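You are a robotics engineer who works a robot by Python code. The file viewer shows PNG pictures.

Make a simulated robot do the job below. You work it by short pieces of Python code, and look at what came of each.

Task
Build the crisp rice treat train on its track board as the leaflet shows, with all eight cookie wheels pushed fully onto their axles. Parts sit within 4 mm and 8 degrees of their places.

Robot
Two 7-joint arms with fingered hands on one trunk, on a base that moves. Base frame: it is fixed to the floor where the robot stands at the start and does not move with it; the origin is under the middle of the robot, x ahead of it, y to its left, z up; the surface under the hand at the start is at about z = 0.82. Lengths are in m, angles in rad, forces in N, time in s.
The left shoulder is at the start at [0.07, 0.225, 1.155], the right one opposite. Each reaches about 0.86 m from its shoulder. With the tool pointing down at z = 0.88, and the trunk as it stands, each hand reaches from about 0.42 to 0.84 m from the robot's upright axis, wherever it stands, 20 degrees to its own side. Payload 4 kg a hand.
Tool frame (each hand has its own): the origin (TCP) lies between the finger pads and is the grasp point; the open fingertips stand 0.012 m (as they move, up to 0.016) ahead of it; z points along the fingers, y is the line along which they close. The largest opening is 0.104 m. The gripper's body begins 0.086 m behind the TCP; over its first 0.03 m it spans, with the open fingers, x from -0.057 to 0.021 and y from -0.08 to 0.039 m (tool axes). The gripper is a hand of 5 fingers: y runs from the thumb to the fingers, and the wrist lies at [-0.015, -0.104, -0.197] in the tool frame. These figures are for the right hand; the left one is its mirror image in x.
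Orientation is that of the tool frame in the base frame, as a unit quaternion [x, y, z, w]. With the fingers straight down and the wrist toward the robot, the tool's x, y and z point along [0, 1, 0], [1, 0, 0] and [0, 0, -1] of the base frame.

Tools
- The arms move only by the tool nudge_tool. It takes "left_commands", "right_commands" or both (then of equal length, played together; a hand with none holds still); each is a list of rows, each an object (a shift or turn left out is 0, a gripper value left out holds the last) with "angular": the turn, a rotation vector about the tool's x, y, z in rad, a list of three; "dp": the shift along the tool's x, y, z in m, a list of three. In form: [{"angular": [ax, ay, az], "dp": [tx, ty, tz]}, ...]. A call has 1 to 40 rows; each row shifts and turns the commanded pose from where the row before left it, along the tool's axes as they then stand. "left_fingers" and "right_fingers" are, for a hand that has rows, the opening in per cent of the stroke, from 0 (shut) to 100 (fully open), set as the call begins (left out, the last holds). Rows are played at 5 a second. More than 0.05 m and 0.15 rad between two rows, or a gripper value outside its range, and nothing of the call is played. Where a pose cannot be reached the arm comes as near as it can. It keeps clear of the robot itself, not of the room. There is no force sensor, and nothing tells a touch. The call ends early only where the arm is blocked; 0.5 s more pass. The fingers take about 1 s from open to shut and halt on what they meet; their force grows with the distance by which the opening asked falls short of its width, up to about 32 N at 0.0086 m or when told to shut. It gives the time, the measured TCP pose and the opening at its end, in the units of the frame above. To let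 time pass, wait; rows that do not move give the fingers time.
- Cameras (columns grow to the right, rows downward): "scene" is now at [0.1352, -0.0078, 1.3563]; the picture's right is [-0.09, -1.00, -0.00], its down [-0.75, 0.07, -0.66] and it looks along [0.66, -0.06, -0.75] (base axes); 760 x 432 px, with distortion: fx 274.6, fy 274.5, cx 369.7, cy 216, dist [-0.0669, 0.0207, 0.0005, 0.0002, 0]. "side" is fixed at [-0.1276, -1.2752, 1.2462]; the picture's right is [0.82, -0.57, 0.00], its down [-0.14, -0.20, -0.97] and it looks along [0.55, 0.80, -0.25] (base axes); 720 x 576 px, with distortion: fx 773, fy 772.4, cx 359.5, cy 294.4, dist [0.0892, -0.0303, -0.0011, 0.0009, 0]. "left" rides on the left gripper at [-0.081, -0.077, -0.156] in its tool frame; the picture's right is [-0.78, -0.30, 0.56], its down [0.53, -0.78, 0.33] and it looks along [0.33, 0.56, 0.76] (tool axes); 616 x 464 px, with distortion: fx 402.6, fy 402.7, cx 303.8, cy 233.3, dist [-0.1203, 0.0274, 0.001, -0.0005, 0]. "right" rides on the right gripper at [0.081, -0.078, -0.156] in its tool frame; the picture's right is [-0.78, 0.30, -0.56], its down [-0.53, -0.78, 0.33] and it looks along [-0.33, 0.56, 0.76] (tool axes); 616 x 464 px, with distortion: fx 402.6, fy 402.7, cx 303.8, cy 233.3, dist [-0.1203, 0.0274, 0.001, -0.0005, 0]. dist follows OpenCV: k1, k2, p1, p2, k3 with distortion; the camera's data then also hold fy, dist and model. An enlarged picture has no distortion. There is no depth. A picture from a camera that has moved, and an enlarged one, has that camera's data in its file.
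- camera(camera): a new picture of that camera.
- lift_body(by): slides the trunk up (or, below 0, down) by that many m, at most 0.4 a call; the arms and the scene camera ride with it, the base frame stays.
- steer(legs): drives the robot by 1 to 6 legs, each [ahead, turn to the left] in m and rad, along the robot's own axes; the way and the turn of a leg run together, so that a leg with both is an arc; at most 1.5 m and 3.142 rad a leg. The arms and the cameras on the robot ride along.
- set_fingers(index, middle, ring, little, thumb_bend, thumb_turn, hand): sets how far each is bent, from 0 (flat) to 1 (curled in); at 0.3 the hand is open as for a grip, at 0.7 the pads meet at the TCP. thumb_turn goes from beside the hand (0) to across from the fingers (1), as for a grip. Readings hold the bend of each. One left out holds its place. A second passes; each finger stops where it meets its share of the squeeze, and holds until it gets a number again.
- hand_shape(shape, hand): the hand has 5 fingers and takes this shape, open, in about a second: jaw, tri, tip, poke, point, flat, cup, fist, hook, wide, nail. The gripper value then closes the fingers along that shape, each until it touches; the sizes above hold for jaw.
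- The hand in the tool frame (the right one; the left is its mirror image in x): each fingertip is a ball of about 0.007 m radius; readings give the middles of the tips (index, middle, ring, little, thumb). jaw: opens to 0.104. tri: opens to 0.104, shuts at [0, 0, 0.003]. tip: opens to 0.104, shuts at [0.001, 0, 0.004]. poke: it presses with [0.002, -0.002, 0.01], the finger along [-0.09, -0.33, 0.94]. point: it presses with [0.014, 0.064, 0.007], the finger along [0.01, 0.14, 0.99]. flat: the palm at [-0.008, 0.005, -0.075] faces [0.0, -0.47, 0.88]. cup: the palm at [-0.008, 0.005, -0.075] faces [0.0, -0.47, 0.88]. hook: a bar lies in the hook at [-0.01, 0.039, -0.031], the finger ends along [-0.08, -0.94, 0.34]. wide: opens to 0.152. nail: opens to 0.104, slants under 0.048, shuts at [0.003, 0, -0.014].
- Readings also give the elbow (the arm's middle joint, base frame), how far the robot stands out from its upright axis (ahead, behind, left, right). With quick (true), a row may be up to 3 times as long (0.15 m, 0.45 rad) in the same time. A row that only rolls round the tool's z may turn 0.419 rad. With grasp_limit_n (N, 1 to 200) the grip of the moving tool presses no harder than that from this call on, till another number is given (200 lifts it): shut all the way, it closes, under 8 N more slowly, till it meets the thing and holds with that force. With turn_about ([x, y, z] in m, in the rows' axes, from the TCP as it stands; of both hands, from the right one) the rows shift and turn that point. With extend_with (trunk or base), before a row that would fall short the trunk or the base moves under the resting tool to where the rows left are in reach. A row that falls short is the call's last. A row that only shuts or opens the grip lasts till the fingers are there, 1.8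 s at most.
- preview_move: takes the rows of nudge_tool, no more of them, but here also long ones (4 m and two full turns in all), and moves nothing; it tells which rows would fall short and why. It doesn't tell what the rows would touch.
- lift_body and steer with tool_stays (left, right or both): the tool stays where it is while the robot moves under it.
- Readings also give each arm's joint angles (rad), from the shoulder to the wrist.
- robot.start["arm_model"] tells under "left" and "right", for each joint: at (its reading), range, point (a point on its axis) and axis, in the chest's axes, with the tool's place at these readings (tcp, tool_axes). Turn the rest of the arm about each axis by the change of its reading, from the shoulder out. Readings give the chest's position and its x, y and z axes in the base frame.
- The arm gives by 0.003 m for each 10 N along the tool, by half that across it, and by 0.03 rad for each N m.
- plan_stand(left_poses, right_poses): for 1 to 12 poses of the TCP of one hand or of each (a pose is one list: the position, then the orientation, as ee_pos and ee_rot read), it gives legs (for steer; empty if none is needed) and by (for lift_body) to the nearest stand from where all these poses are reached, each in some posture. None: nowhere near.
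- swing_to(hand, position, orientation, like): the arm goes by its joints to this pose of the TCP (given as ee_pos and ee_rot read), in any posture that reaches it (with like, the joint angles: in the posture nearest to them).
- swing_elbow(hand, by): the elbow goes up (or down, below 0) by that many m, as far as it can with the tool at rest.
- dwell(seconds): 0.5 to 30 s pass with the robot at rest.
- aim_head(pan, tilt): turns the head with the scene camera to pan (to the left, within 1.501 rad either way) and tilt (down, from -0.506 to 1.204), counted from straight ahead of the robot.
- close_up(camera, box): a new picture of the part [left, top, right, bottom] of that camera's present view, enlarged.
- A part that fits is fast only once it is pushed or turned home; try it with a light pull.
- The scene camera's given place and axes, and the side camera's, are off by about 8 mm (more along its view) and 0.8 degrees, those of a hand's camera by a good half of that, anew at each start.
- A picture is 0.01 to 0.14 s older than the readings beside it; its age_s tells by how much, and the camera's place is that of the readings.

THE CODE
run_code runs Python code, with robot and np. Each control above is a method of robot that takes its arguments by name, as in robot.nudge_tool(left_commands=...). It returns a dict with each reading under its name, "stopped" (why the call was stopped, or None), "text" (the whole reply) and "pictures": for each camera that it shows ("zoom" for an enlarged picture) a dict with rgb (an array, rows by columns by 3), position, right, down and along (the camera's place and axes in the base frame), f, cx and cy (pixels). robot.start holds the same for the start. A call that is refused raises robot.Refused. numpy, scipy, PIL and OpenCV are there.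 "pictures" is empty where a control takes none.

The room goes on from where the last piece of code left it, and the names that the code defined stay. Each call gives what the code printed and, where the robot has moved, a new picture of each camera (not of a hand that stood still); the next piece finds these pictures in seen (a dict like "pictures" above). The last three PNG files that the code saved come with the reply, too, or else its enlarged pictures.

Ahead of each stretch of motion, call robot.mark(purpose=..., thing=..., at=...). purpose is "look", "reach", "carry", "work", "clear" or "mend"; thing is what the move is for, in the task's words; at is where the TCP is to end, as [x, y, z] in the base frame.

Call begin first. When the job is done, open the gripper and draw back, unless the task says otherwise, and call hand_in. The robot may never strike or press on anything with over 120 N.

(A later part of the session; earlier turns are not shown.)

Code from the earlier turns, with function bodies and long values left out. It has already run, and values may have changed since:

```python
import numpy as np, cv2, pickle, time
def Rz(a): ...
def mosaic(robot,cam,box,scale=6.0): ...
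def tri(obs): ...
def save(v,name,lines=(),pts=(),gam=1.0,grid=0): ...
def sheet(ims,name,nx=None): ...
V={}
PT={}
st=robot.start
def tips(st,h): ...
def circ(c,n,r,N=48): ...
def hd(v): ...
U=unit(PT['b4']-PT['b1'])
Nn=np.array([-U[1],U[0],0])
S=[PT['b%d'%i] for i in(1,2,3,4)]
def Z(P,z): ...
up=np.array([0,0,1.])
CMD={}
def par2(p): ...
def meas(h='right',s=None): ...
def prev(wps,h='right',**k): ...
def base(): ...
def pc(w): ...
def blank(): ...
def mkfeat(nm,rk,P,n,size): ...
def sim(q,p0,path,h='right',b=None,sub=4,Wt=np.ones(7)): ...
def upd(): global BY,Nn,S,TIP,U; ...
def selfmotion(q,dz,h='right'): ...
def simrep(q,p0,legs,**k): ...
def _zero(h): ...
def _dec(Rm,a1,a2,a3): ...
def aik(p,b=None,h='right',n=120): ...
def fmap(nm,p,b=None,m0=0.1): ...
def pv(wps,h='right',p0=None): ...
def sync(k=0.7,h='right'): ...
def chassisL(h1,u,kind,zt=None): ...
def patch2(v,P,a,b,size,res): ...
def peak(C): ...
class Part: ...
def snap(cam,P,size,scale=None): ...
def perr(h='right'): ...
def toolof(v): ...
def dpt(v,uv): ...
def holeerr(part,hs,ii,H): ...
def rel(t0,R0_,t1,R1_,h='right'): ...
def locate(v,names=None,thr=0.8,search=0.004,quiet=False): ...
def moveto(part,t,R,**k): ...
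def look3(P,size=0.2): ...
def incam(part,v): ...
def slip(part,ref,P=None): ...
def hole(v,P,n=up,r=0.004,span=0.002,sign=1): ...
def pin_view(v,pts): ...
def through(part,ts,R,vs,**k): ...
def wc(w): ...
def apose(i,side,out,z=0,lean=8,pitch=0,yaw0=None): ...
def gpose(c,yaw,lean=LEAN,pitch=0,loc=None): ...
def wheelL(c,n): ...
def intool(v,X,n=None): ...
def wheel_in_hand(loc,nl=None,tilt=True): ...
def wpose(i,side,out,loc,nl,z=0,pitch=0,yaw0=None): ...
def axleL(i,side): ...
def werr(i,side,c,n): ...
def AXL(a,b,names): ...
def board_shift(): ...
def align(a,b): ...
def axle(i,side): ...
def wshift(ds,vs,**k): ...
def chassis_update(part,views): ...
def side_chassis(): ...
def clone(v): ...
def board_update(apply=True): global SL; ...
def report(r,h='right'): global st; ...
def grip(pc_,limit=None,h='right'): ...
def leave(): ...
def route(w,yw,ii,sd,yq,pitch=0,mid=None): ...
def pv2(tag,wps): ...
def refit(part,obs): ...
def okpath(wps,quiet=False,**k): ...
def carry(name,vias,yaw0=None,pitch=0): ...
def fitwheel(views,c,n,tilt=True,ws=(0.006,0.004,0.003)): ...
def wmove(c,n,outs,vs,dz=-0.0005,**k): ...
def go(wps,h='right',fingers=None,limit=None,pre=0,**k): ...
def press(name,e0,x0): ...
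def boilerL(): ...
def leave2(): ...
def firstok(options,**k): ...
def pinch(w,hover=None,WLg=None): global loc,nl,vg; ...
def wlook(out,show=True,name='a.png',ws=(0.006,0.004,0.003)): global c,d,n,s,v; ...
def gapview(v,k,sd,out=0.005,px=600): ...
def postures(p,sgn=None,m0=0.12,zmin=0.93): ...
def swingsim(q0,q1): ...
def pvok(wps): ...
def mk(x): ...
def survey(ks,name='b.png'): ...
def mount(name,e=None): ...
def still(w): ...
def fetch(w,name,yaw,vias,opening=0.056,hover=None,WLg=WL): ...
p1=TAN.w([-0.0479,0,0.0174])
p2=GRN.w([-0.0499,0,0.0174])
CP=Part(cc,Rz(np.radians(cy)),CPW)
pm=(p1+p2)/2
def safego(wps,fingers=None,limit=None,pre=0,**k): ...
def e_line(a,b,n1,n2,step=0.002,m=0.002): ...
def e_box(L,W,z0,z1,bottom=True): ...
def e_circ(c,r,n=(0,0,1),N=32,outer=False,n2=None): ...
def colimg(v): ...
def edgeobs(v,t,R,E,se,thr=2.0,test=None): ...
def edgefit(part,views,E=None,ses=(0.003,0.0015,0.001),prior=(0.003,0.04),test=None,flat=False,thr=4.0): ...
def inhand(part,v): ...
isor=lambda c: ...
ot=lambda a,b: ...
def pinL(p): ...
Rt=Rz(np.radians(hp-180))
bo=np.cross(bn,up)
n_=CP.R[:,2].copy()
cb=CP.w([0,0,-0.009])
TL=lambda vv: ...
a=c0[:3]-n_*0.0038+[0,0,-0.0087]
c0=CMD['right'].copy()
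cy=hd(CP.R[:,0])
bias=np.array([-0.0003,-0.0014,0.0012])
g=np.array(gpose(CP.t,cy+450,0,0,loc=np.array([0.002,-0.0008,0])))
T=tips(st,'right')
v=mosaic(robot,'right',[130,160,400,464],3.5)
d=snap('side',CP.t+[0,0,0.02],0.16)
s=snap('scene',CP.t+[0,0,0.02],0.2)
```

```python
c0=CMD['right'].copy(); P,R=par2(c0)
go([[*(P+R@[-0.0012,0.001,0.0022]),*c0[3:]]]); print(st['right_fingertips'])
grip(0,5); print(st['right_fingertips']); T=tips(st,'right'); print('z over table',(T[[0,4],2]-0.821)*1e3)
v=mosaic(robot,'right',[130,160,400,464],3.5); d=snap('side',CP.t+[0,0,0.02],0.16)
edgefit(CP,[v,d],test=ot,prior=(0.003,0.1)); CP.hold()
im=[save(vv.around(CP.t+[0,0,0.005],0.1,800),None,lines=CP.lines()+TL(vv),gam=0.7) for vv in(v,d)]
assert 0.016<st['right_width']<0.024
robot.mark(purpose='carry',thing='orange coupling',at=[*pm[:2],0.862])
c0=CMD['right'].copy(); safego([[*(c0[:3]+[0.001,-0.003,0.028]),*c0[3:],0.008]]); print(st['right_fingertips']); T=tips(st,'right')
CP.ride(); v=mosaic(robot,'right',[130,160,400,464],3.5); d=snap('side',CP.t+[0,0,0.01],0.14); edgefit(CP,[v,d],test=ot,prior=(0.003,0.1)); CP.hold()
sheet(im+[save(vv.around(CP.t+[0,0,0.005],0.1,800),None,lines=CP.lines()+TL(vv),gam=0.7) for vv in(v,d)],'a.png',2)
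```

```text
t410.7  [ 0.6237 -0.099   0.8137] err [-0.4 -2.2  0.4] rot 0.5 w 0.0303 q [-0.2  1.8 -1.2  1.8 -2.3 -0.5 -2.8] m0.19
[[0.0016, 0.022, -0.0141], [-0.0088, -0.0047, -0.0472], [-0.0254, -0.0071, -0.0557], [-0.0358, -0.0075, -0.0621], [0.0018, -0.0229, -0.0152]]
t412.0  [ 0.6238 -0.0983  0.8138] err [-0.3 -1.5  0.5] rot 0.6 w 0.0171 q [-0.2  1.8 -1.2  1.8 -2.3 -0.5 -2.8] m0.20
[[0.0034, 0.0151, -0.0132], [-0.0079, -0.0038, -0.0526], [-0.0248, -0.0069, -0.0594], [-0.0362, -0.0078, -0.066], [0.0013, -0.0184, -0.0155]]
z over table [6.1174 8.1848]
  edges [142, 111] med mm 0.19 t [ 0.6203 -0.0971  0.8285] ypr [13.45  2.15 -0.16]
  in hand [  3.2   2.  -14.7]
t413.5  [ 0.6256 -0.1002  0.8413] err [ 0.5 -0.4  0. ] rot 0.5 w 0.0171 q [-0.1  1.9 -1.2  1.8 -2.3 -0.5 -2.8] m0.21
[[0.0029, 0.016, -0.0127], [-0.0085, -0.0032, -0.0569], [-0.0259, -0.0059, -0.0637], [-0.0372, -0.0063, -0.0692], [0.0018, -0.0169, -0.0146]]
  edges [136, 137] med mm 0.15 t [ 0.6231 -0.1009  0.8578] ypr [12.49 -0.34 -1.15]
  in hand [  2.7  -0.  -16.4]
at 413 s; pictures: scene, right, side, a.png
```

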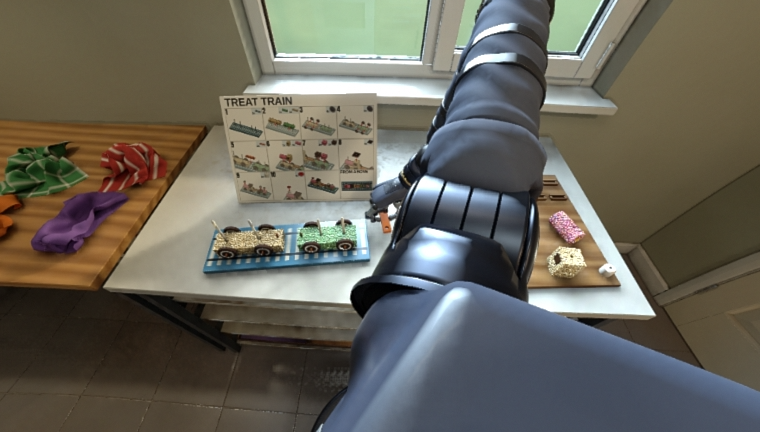

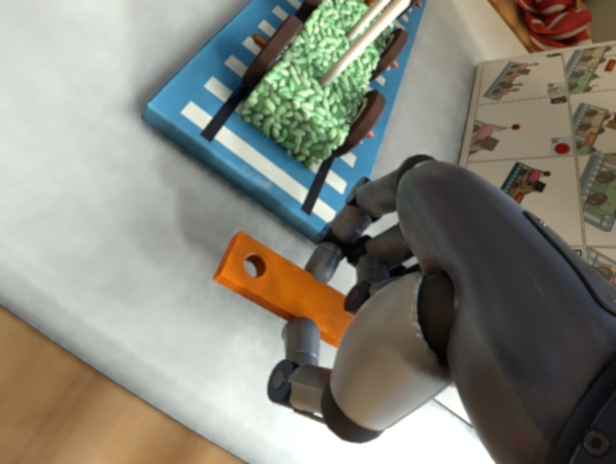

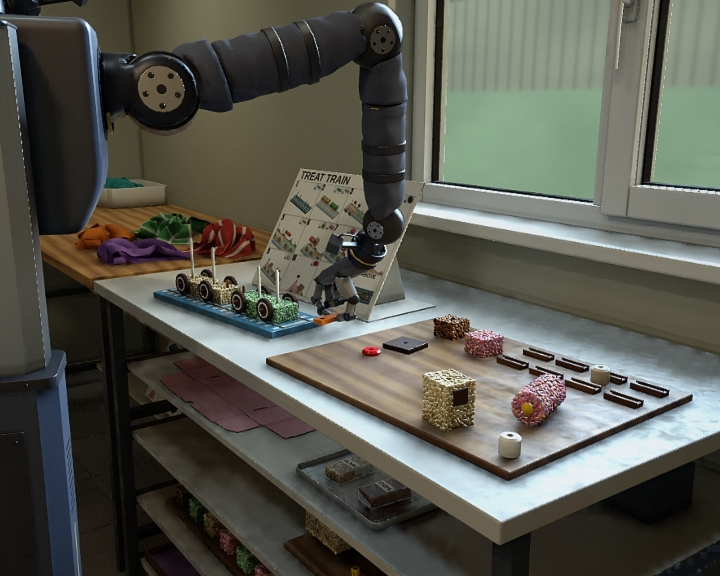

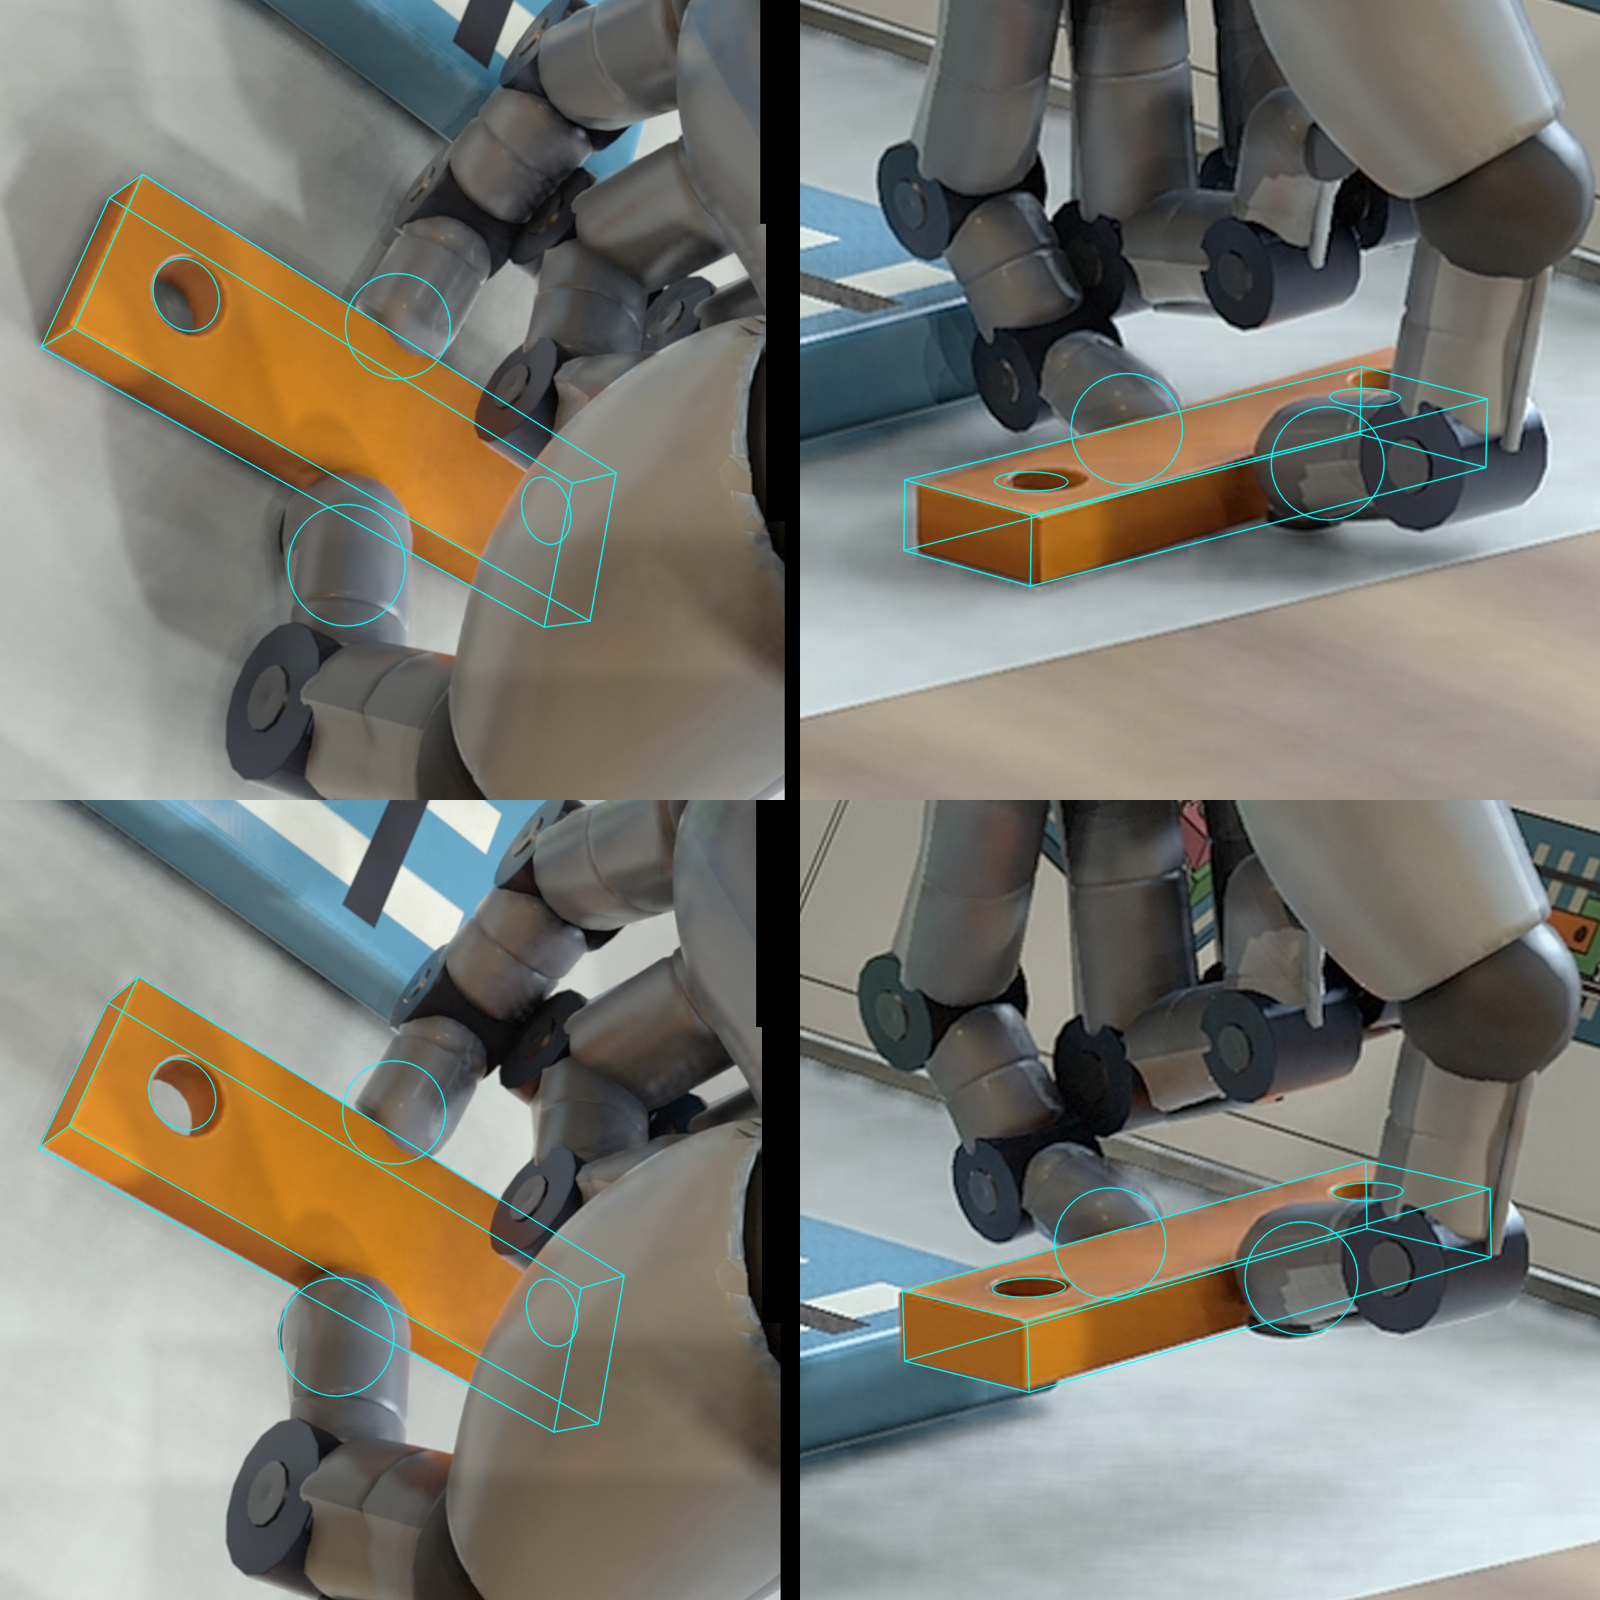

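```python
e=rel(CP.t,CP.R,Z(pm,0.900),Rt); print(e); c0=CMD['right'].copy()
o=[[*c0[:2],0.95,c0[3]-15,0,0,0.025],[0.575,0.04,0.955,405,0,0],[*e[:2],0.95,*e[3:]],[*e,0.014]]
safego(o,v=0.03,w=0.11,blend=0.035); print(st['right_fingertips'])
assert st['right_width']>0.014
CP.ride(); v,d,s=look3(pm); edgefit(CP,[v,d,s],test=ot); CP.hold()
def cperr():
    for h_,p in((-0.03,p1),(0.03,p2)):
        e=CP.w([h_,0,-0.009])-p; print('  hole-pin along %.1f across %.1f bottom above tip %.1f'%(e@U*1e3,e@Nn*1e3,e[2]*1e3))
cperr()
sheet([save(vv.around(Z(pm,0.89),0.11,660),None,lines=CP.lines(),pts=[p1,p2],gam=0.8) for vv in(v,d,s)],'a.png')
```

```text
[  0.5404   0.1362   0.8835 366.4402   0.3561  -1.1441]
t419.1  [0.5403 0.1346 0.8839] err [-0.1 -1.6  0.4] rot 0.1 w 0.0177 q [ 1.2  1.1 -1.7  2.1 -2.5  1.7 -0.9] m0.34
[[0.0027, 0.0153, -0.0145], [-0.0085, -0.0032, -0.0569], [-0.0252, -0.0051, -0.0637], [-0.0372, -0.0063, -0.0692], [0.0034, -0.0167, -0.0148]]
  locate right 9 d [ 1.6 -0.5 -0.8 -0.4  1.   0.5] med 0.57
  locate scene 29 d [ 0.1  0.   0.1 -0.1  0.1  0.3] med 0.13
  edges [109, 158, 95] med mm 0.21 t [0.5391 0.1378 0.9008] ypr [-85.26   0.32  -0.2 ]
  in hand [  3.4  -0.5 -16.9]
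  hole-pin along 0.1 across 1.1 bottom above tip 7.5
  hole-pin along 0.4 across -1.3 bottom above tip 7.1
at 419 s; pictures: scene, right, side, a.png
```

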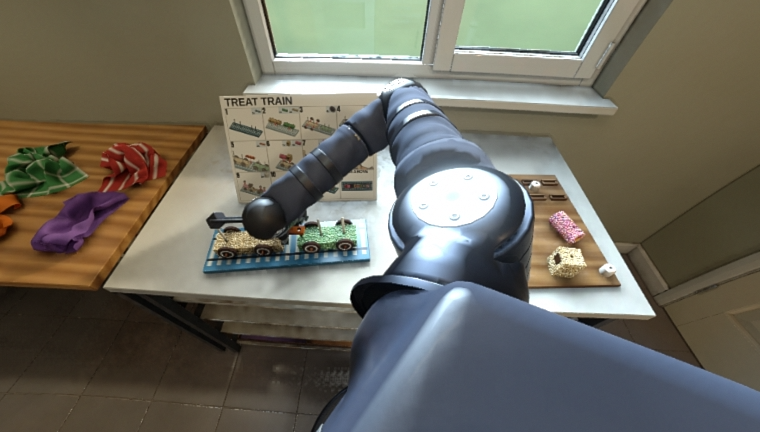

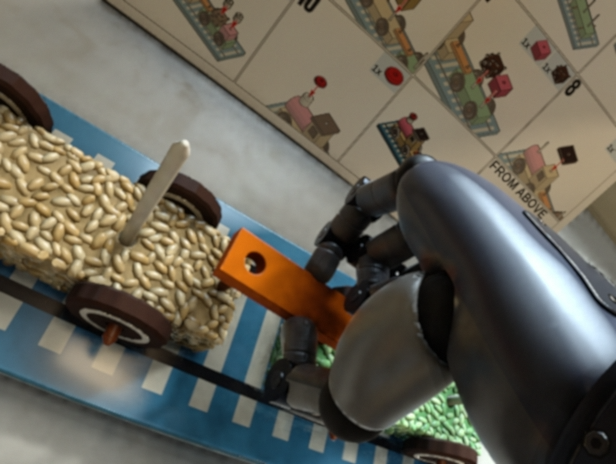

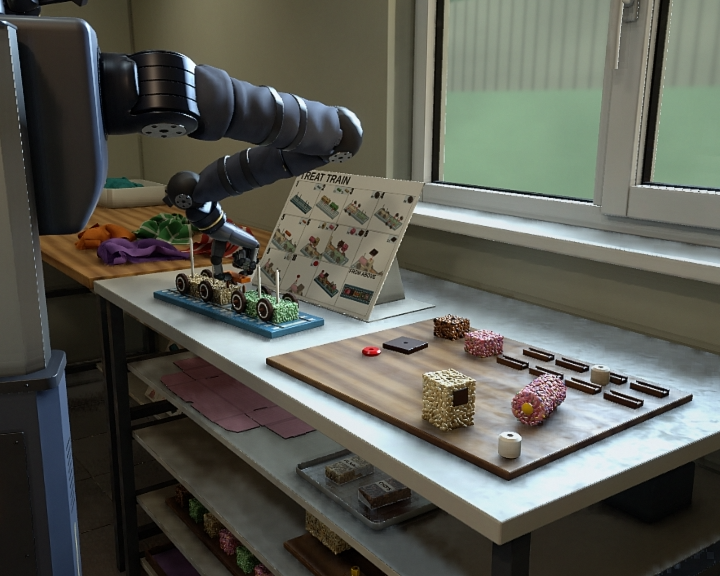

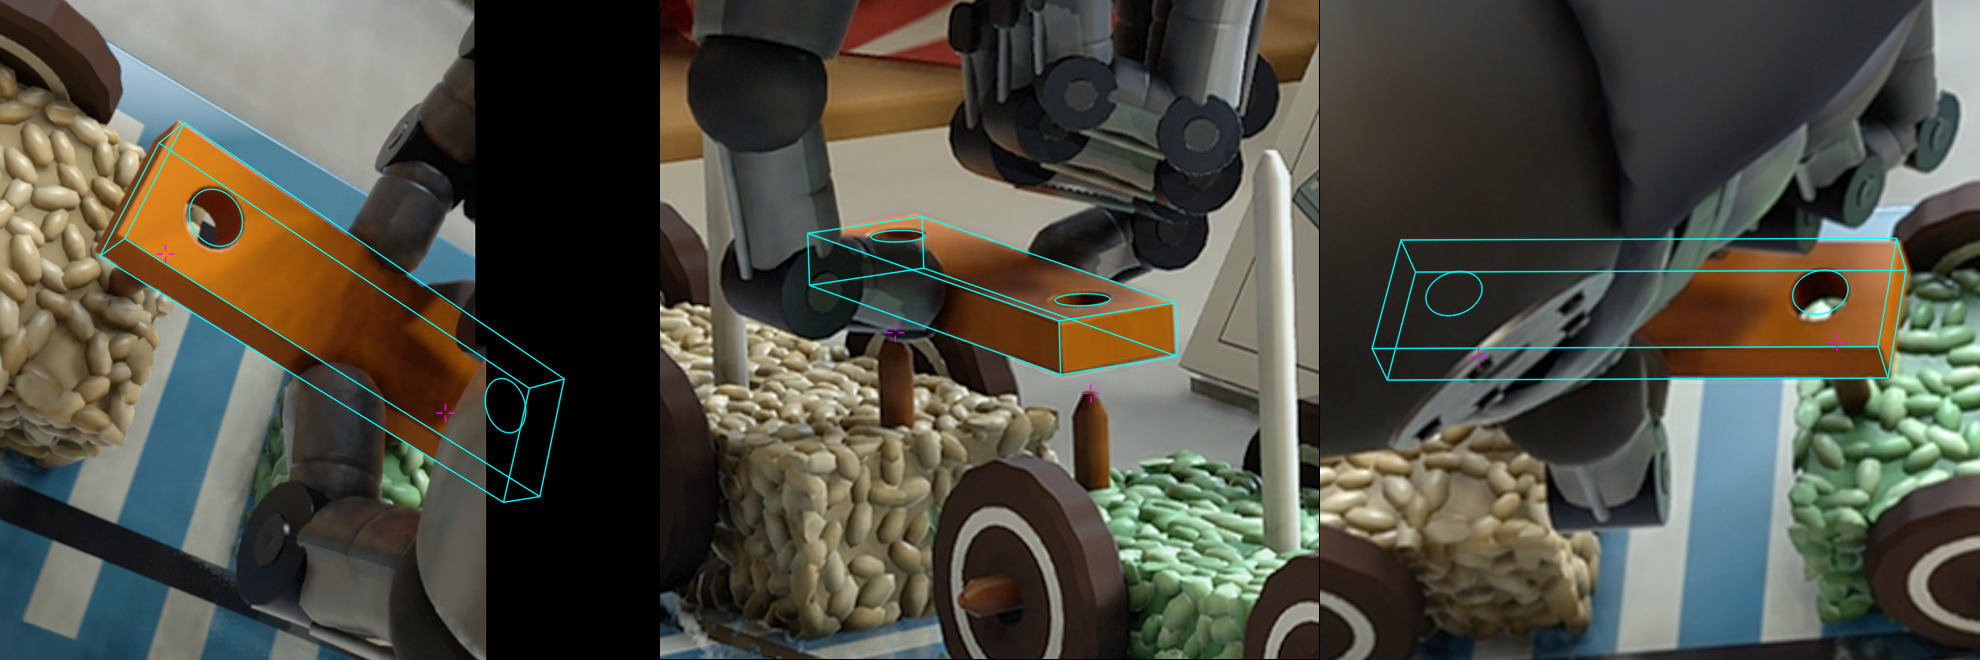

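```python
robot.mark(purpose='carry',thing='orange coupling',at=[*pm[:2],0.860])
through(CP,[Z(pm,0.8955),Z(pm,0.878)],Rt,[0.003,0.004]); print(st['right_fingertips'])
v,d,s=look3(pm); edgefit(CP,[v,d,s],test=ot,prior=(0.003,0.1)); CP.hold(); cperr()
sheet([save(vv.around(Z(pm,0.88),0.11,660),None,lines=CP.lines(),pts=[p1,p2],gam=0.7) for vv in(v,d,s)],'a.png')
```

```text
t420.9  [0.5388 0.1344 0.8628] err [-1.7 -2.1  2.1] rot 0.3 w 0.0177 q [ 1.2  1.1 -1.8  2.1 -2.6  1.6 -0.9] m0.28
[[0.0023, 0.0156, -0.0138], [-0.0085, -0.0032, -0.0569], [-0.0252, -0.0051, -0.0637], [-0.0372, -0.0063, -0.0692], [0.0024, -0.0174, -0.0158]]
  locate right 7 d [ 0.6  0.  -1.3 -0.7  0.2  0.8] med 0.78
  locate scene 28 d [ 0.2  0.   0.  -0.1 -0.   0.3] med 0.19
  edges [105, 106, 76] med mm 0.18 t [0.5395 0.1378 0.878 ] ypr [-80.58  -0.06   0.45]
  in hand [  3.3   1.6 -15.1]
  hole-pin along 0.1 across -0.8 bottom above tip -15.5
  hole-pin along 0.6 across 1.6 bottom above tip -15.6
at 421 s; pictures: scene, right, side, a.png
```

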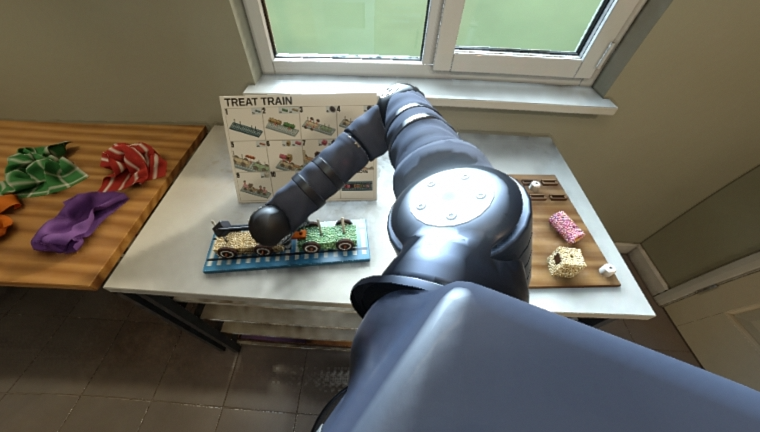

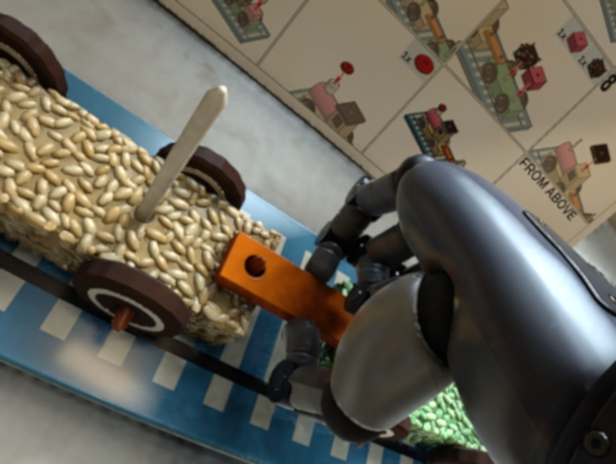

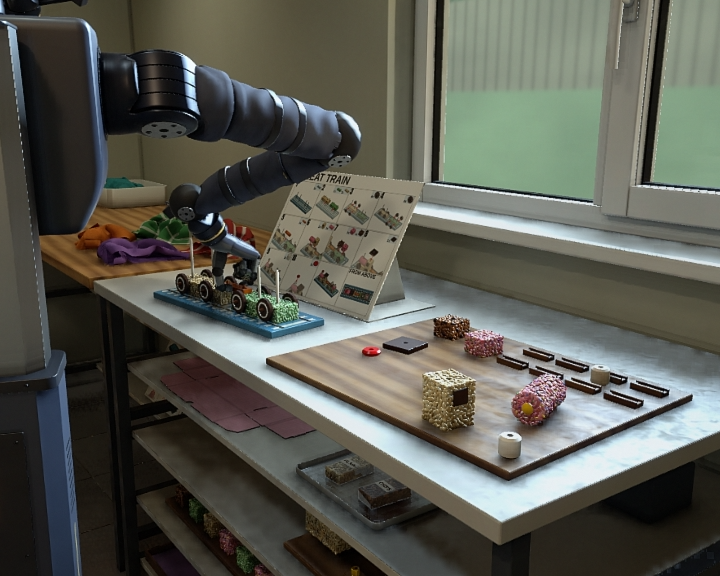

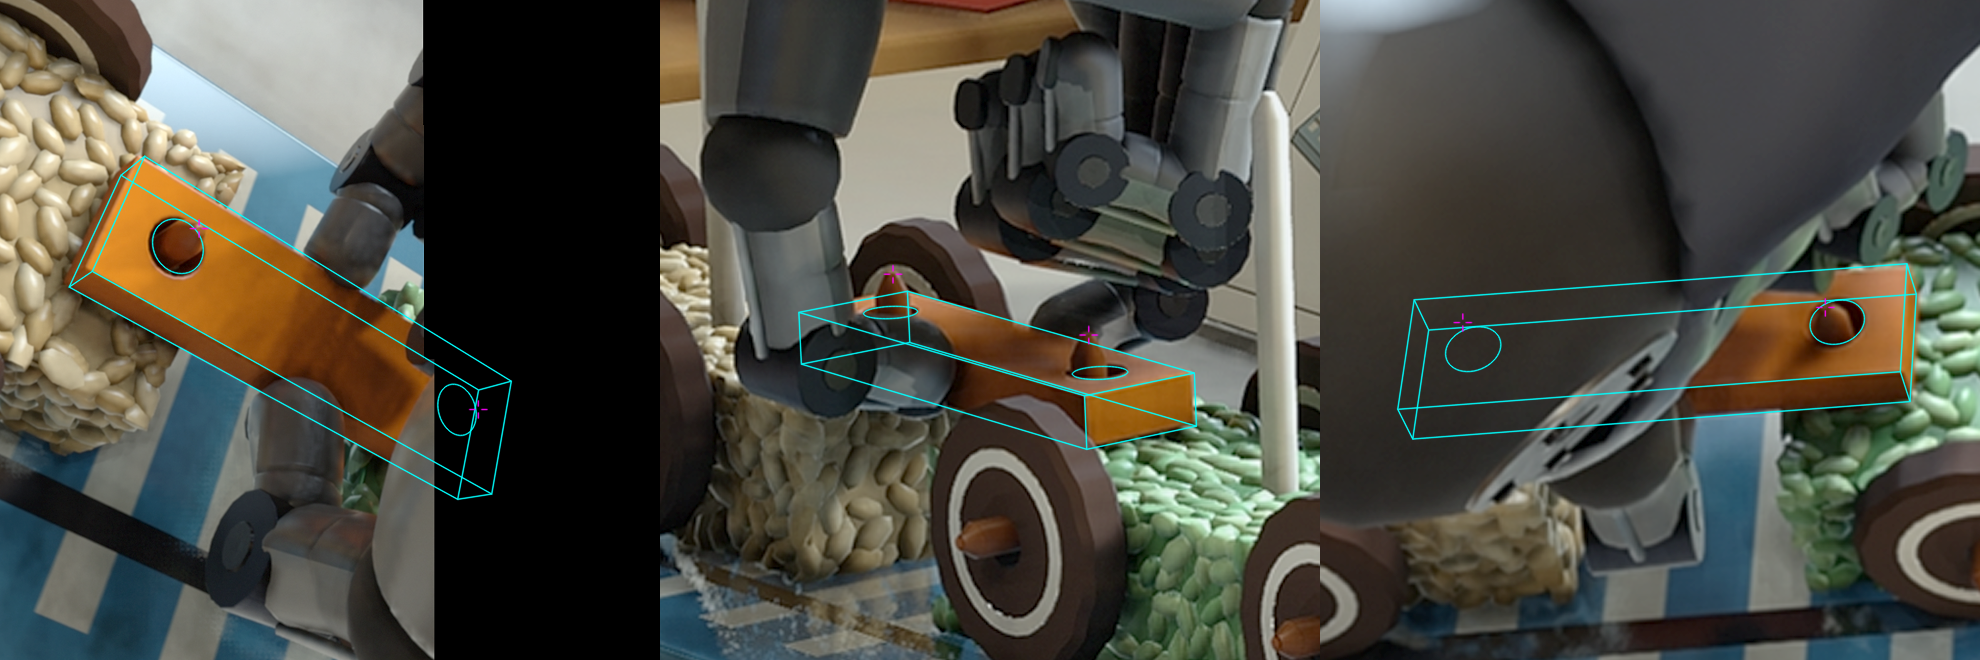

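```python
moveto(CP,CP.t+[0,0,-0.0022],Rz(np.radians(hd(CP.R[:,0])-1)))
robot.mark(purpose='clear',thing='orange coupling',at=[*CMD['right'][:2],0.96])
grip(pc(0.036))
bh=np.array([0.618,-0.602,0.879]); d=snap('side',bh+[0.01,0,-0.02],0.14); s=snap('scene',bh+[0.01,0,-0.02],0.16); V['dB']=d; V['sB']=s
ims=[save(vv.around(bh+[0.013,0.005,-0.015],0.11,660),None,lines=boilerL()+[circ(bh,up,0.004)],gam=0.8,grid=100) for vv in(V['r9'],V['r0'],V['s0'],d,s,V['r8'])]
sheet(ims,'a.png',3)
for k in('r9','r0','s0','r8'): print(k,V[k].pos0)
```

```text
t421.6  [0.5402 0.1352 0.8605] err [-0.2 -1.2  2. ] rot 0.5 w 0.0179 q [ 1.2  1.1 -1.8  2.1 -2.6  1.6 -0.9] m0.29
t423.1  [0.5394 0.1352 0.8595] err [-1.  -1.2  1. ] rot 0.5 w 0.0359 q [ 1.2  1.1 -1.8  2.1 -2.6  1.6 -0.9] m0.29
r9 [ 0.6393 -0.596   1.0198]
r0 [ 0.3228 -0.38    1.2694]
s0 [ 0.1352 -0.0078  1.3563]
r8 [0.5254 0.3259 1.0391]
at 423 s; pictures: scene, right, side, a.png
```

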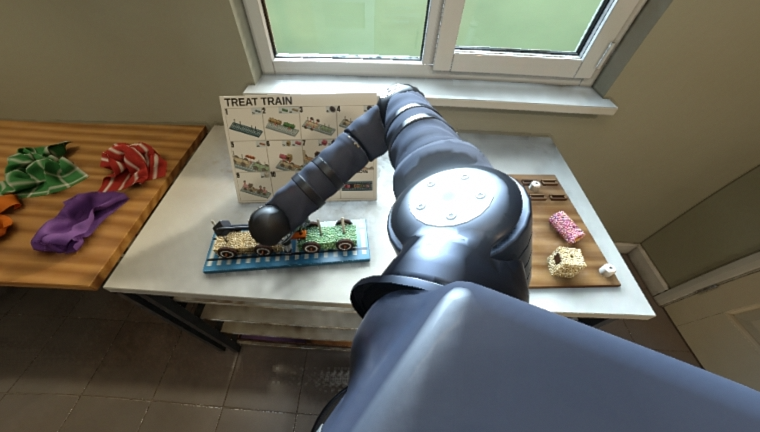

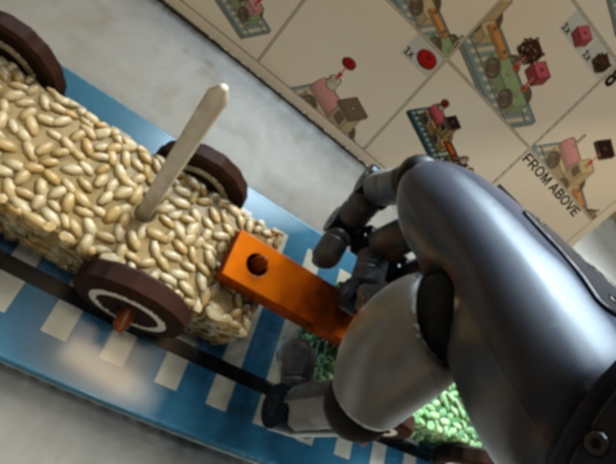

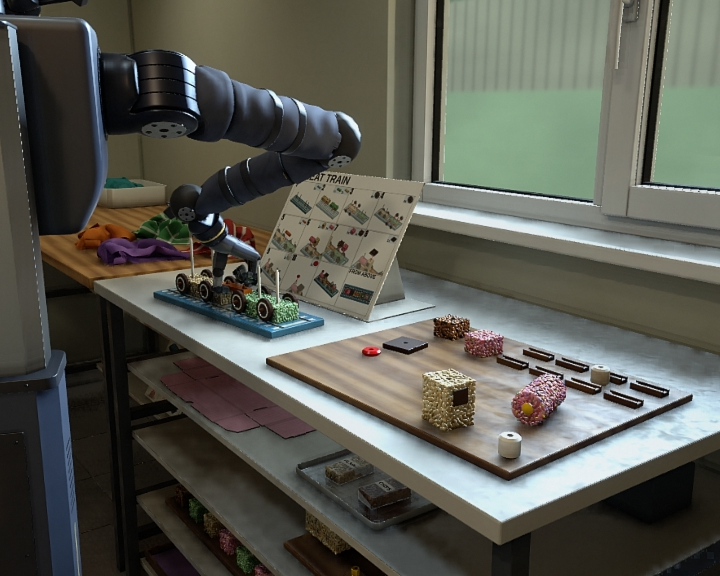

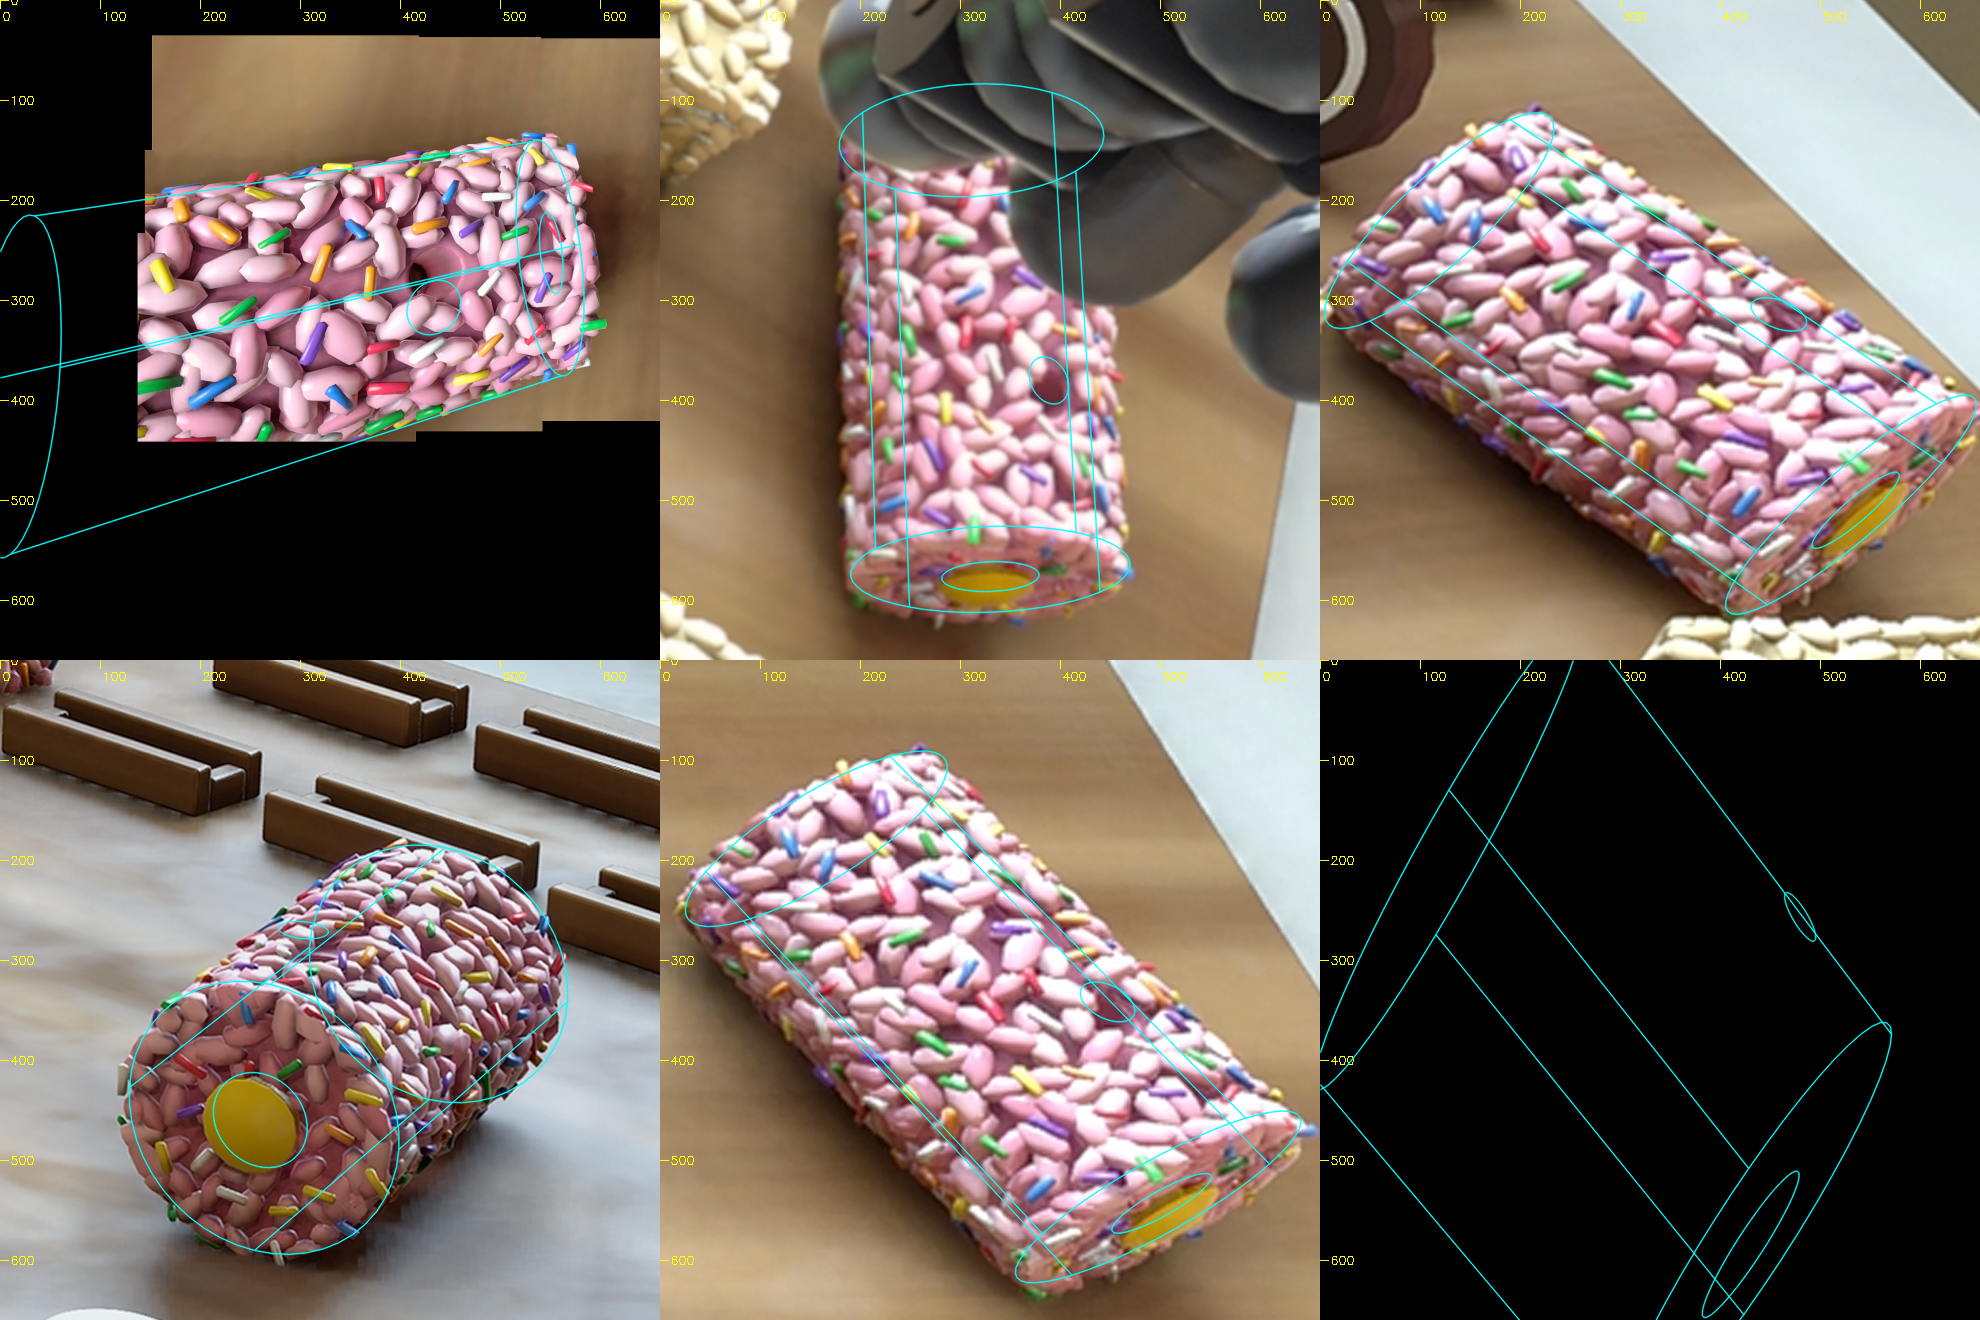

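```python
cs=[vv.around(bh+[0.013,0.005,-0.015],0.11,660) for vv in(V['r9'],V['r0'],V['s0'],V['dB'],V['sB'])]
X,e=tri([(cs[0],(438,270)),(cs[1],(391,381)),(cs[4],(452,338))]); print('hole',X,e)
Lp,e=tri([(cs[1],(327,589)),(cs[2],(544,519)),(cs[3],(250,463)),(cs[4],(509,555))]); print('lamp',Lp,e)
print(hd(X-Lp),np.linalg.norm((X-Lp)[:2]))
bc=Lp+Rz(np.radians(21.5))[:,0]*0.036
for y in(111.5,291.5): fmap('boiler %d'%y,[*bc[:2],0.856,y,0,0])
for y in(86,266): fmap('cab %d'%y,[*PT['cab'][:2],0.885,y,0,0])
for k in(0,1):
    for y in(9.4,189.4): fmap('stick%d %d'%(k+1,y),[*S[k][:2],0.90,y,0,0])
w=[[*pm[:2],0.97,368,0,0],[0.64,-0.2,0.98,430,0,0],[*bc[:2],0.96,471.5,0,0],[*bc[:2],0.856,471.5,0,0],[*bc[:2],0.97,471.5,0,0],[0.64,-0.2,1.0,430,0,0],[*S[0][:2],1.0,369.4,0,0],[*S[0][:2],0.89,369.4,0,0],[*S[0][:2],1.0,369.4,0,0],[0.64,-0.2,1.0,430,0,0],[*PT['cab'][:2],0.97,446,0,0],[*PT['cab'][:2],0.88,446,0,0],[*PT['cab'][:2],1.0,446,0,0],[0.62,-0.2,1.02,430,0,0],[*S[1][:2],1.02,369.4,0,0],[*S[1][:2],0.915,369.4,0,0]]
print(pvok(w[:9]),pvok(w[:2]+w[10:])); blank()
```

```text
hole [ 0.6199 -0.6056  0.8765] [2.2627 1.5937 0.8821]
lamp [ 0.5932 -0.6158  0.8555] [0.0934 0.1864 0.0504 0.1235]
20.742172331144946 0.02855174595868797
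boiler 111 too far
boiler 291:
      HI+ psi -57..-51 best -54 m0.52 ez1.26 q[-0.4 1.6 -2.  1.5 2.3 0.4 1.8]
      HI- psi -57..-51 best -54 m0.53 ez1.26 q[-0.4 1.6 -2.  1.5 -0.8 -0.4 -1.3]
      lo+ psi -63..-54 best -57 m0.54 ez1.25 q[2.2 1.5 1.6 1.5 2.3 0.5 1.9]
      lo+ psi 110..117 best 113 m0.15 ez1.07 q[-1.  0.2 1.5 1.5 -2.7 1.2 -2. ]
      lo- psi -156..-144 best -156 m0.20 ez0.97 q[ 0.  0.5 2.4 1.5 -0.4 -1.2 -0. ]
      lo- psi -63..-54 best -57 m0.73 ez1.25 q[ 2.2 1.5 1.6 1.5 -0.8 -0.5 -1.3]
      lo- psi 110..155 best 155 m0.63 ez0.97 q[-0.5 0.2 1.9 1.5 0. -1.4 0.6]
cab 86:
      HI+ psi -81..-51 best -57 m0.34 ez1.24 q[ 1.6 1.9 2.2 1.1 1.2 1.7 -0. ]
      lo+ psi -81..-78 best -81 m0.13 ez1.18 q[-1.  1.2 -1.9 1.1 1.5 1.9 -0.1]
cab 266:
      HI+ psi -60..-48 best -57 m0.30 ez1.28 q[-0.9 1.8 -1.6 1.9 2.5 0.4 2. ]
      HI- psi -60..-27 best -51 m0.57 ez1.30 q[-0.5 1.8 -1.9 1.9 -0.5 -0.4 -1.4]
      lo+ psi -87..-48 best -66 m0.49 ez1.25 q[1.7 1.3 2. 1.9 2.4 0.5 2.2]
      lo- psi -144..-132 best -144 m0.16 ez0.97 q[ 0.3 0.5 2.4 1.9 -0.7 -1.3 0.1]
      lo- psi -87..-48 best -66 m0.57 ez1.25 q[ 1.7 1.3 2.  1.9 -0.8 -0.5 -0.9]
      lo- psi 110..144 best 126 m0.30 ez1.02 q[-0.8 -0.1 1.6 1.9 0.2 -1.7 1.4]
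stick1 9:
      lo+ psi -159..-159 best -159 m0.11 ez0.97 q[ 0.5 -0.3 0.2 1.7 2.3 1.6 -2.4]
      lo+ psi 47..113 best 72 m0.53 ez1.23 q[ 1.5 0.7 -2.  1.7 -2.2 1.5 -0.9]
      lo- psi -159..-159 best -159 m0.11 ez0.97 q[ 0.5 -0.3 0.2 1.7 -0.8 -1.6 0.7]
      lo- psi 47..158 best 72 m0.53 ez1.23 q[ 1.5 0.7 -2.  1.7 0.9 -1.5 2.2]
stick1 189:
      lo+ psi -84..-42 best -54 m0.30 ez1.23 q[ 1.6 -0.1 2.2 0.8 1.3 1.7 0.4]
      lo+ psi 41..137 best 68 m0.57 ez1.21 q[ 1.5 0.6 -1.9 0.8 -0.7 1.4 1.1]
      lo- psi -84..-42 best -51 m0.24 ez1.24 q[ 1.6 -0.1 2.3 0.8 -1.8 -1.7 -2.8]
      lo- psi 50..137 best 74 m0.54 ez1.20 q[ 1.4 0.6 -1.8 0.8 2.3 -1.5 -2. ]
stick2 9:
      lo+ psi 54..113 best 72 m0.49 ez1.24 q[ 1.6 0.9 -2.1 1.9 -2.3 1.5 -0.8]
      lo- psi 54..117 best 72 m0.49 ez1.24 q[ 1.6 0.9 -2.1 1.9 0.9 -1.5 2.3]
stick2 189:
      lo+ psi -81..-42 best -54 m0.26 ez1.27 q[ 1.7 -0.1 2.3 1.2 1.3 1.6 0.1]
      lo+ psi 47..128 best 72 m0.66 ez1.22 q[ 1.5 0.9 -1.9 1.2 -0.8 1.3 1.2]
      lo- psi 47..128 best 77 m0.61 ez1.20 q[ 1.4 0.9 -1.7 1.2 2.2 -1.4 -1.9]
(2, ' 3: joint 3, 5 at its end (1 is at the s') (2, ' 3: joint 3, 5 at its end (1 is at the s')
at 423 s; pictures: scene, side, z.png
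```

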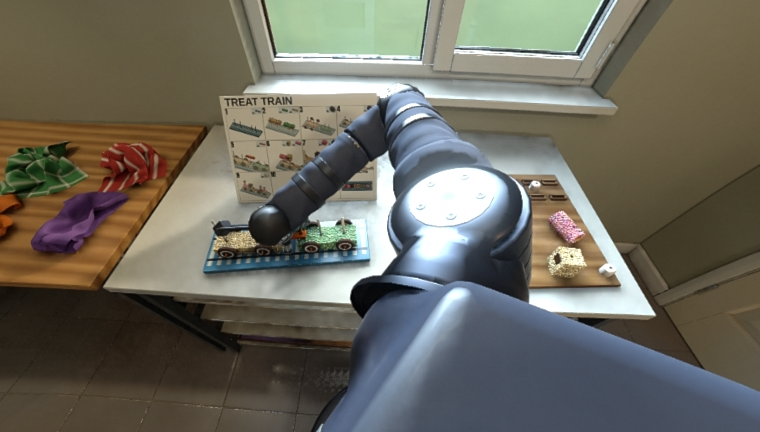

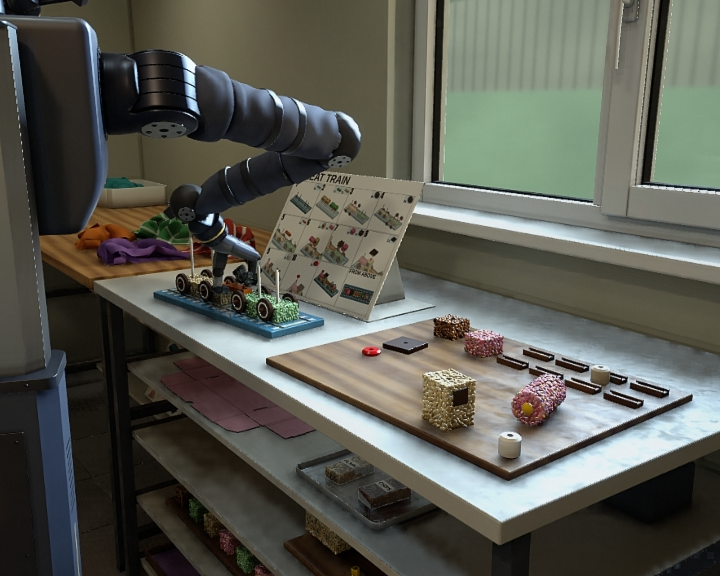

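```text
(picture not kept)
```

```python
for k in range(4):
    for sd_ in(1,-1):
        A_=axle(k,sd_)[0]; print(k,sd_,A_,'behind stick mm %.1f'%((A_-S[k])@U*1e3),'lateral %.1f'%((A_-S[k])@Nn*1e3))
bc=Lp+Rz(np.radians(21.5))[:,0]*0.042
B=lambda z:[*bc[:2],z,291.5,0,0]; S1=lambda z,y=189.4:[*(S[0]+U*0.013)[:2],z,y,0,0]
up0=[*pm[:2],0.97,368,0,0]
for nm,via in dict(a=[[0.68,-0.2,0.99,340,0,0]],b=[[0.72,-0.25,0.99,360,0,0]],c=[[0.62,0.0,1.0,300,0,0],[0.7,-0.3,1.0,291,0,0]],d=[[0.7,-0.1,1.0,380,0,0],[0.72,-0.4,0.98,330,0,0]],e=[[0.64,-0.2,1.0,320,0,0]]).items():
    w=[up0]+via+[B(0.95),B(0.857),B(0.98)]; k=pvok(w); print(nm,k)
    if k[0]==99:
        for n2,v2 in dict(p=[[0.62,-0.2,1.01,240,0,0]],q=[[0.68,-0.3,1.01,291,0,0],[0.6,0.05,1.01,240,0,0]],r=[[0.62,-0.4,1.01,200,0,0],[0.58,0.0,1.01,189,0,0]],s=[]).items():
            print('   ',n2,pvok(w+v2+[S1(1.0),S1(0.89)]),len(w))
blank()
```

```text
0 1 [0.5395 0.2948 0.8623] behind stick mm 5.2 lateral 26.8
0 -1 [0.4902 0.2865 0.8623] behind stick mm 5.4 lateral -23.2
1 1 [0.5544 0.2062 0.8623] behind stick mm 13.0 lateral 27.1
1 -1 [0.5051 0.1979 0.8623] behind stick mm 13.1 lateral -22.9
2 1 [0.5713 0.0876 0.8625] behind stick mm -25.1 lateral 24.1
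2 -1 [0.5219 0.0797 0.8625] behind stick mm -25.4 lateral -25.9
3 1 [0.5844 0.0048 0.8625] behind stick mm 0.9 lateral 23.7
3 -1 [ 0.5351 -0.003   0.8625] behind stick mm 0.6 lateral -26.3
a (99, '')
    p (99, '') 5
    q (7, ' 8: joint 1, 2 at its end (1 is at the s') 5
    r (7, ' 8: joint 1, 2 at its end (1 is at the s') 5
    s (99, '') 5
b (99, '')
    p (6, ' 7: joint 1, 2 at its end (1 is at the s') 5
    q (7, ' 8: joint 1, 2 at its end (1 is at the s') 5
    r (7, ' 8: joint 1, 2 at its end (1 is at the s') 5
    s (99, '') 5
c (2, ' 3: joint 3, 6 at its end (1 is at the s')
d (99, '')
    p (99, '') 6
    q (8, ' 9: joint 1, 2 at its end (1 is at the s') 6
    r (99, '') 6
    s (99, '') 6
e (99, '')
    p (99, '') 5
    q (7, ' 8: joint 1, 2 at its end (1 is at the s') 5
    r (7, ' 8: joint 1, 2 at its end (1 is at the s') 5
    s (99, '') 5
at 423 s; pictures: scene, side, z.png
```

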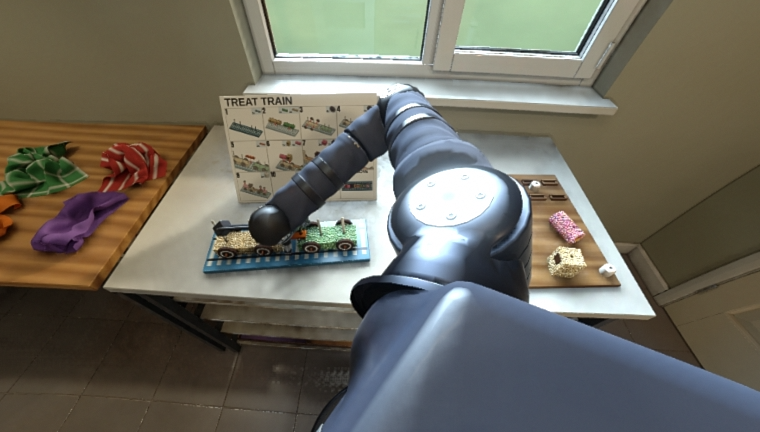

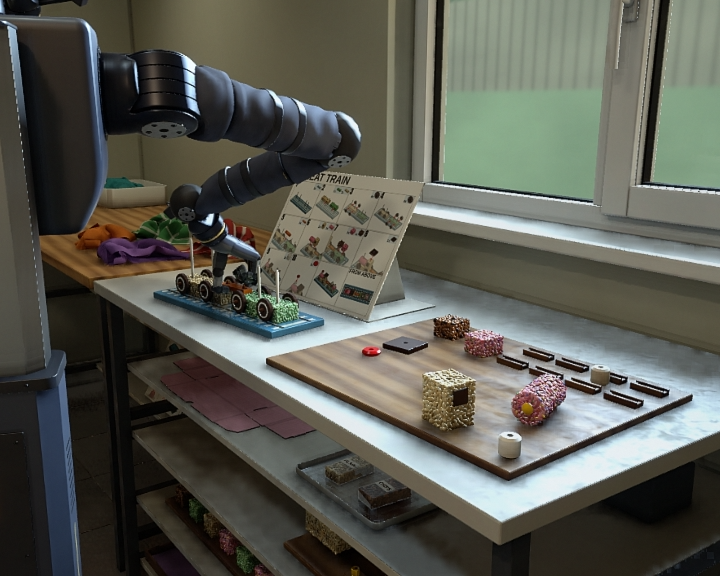

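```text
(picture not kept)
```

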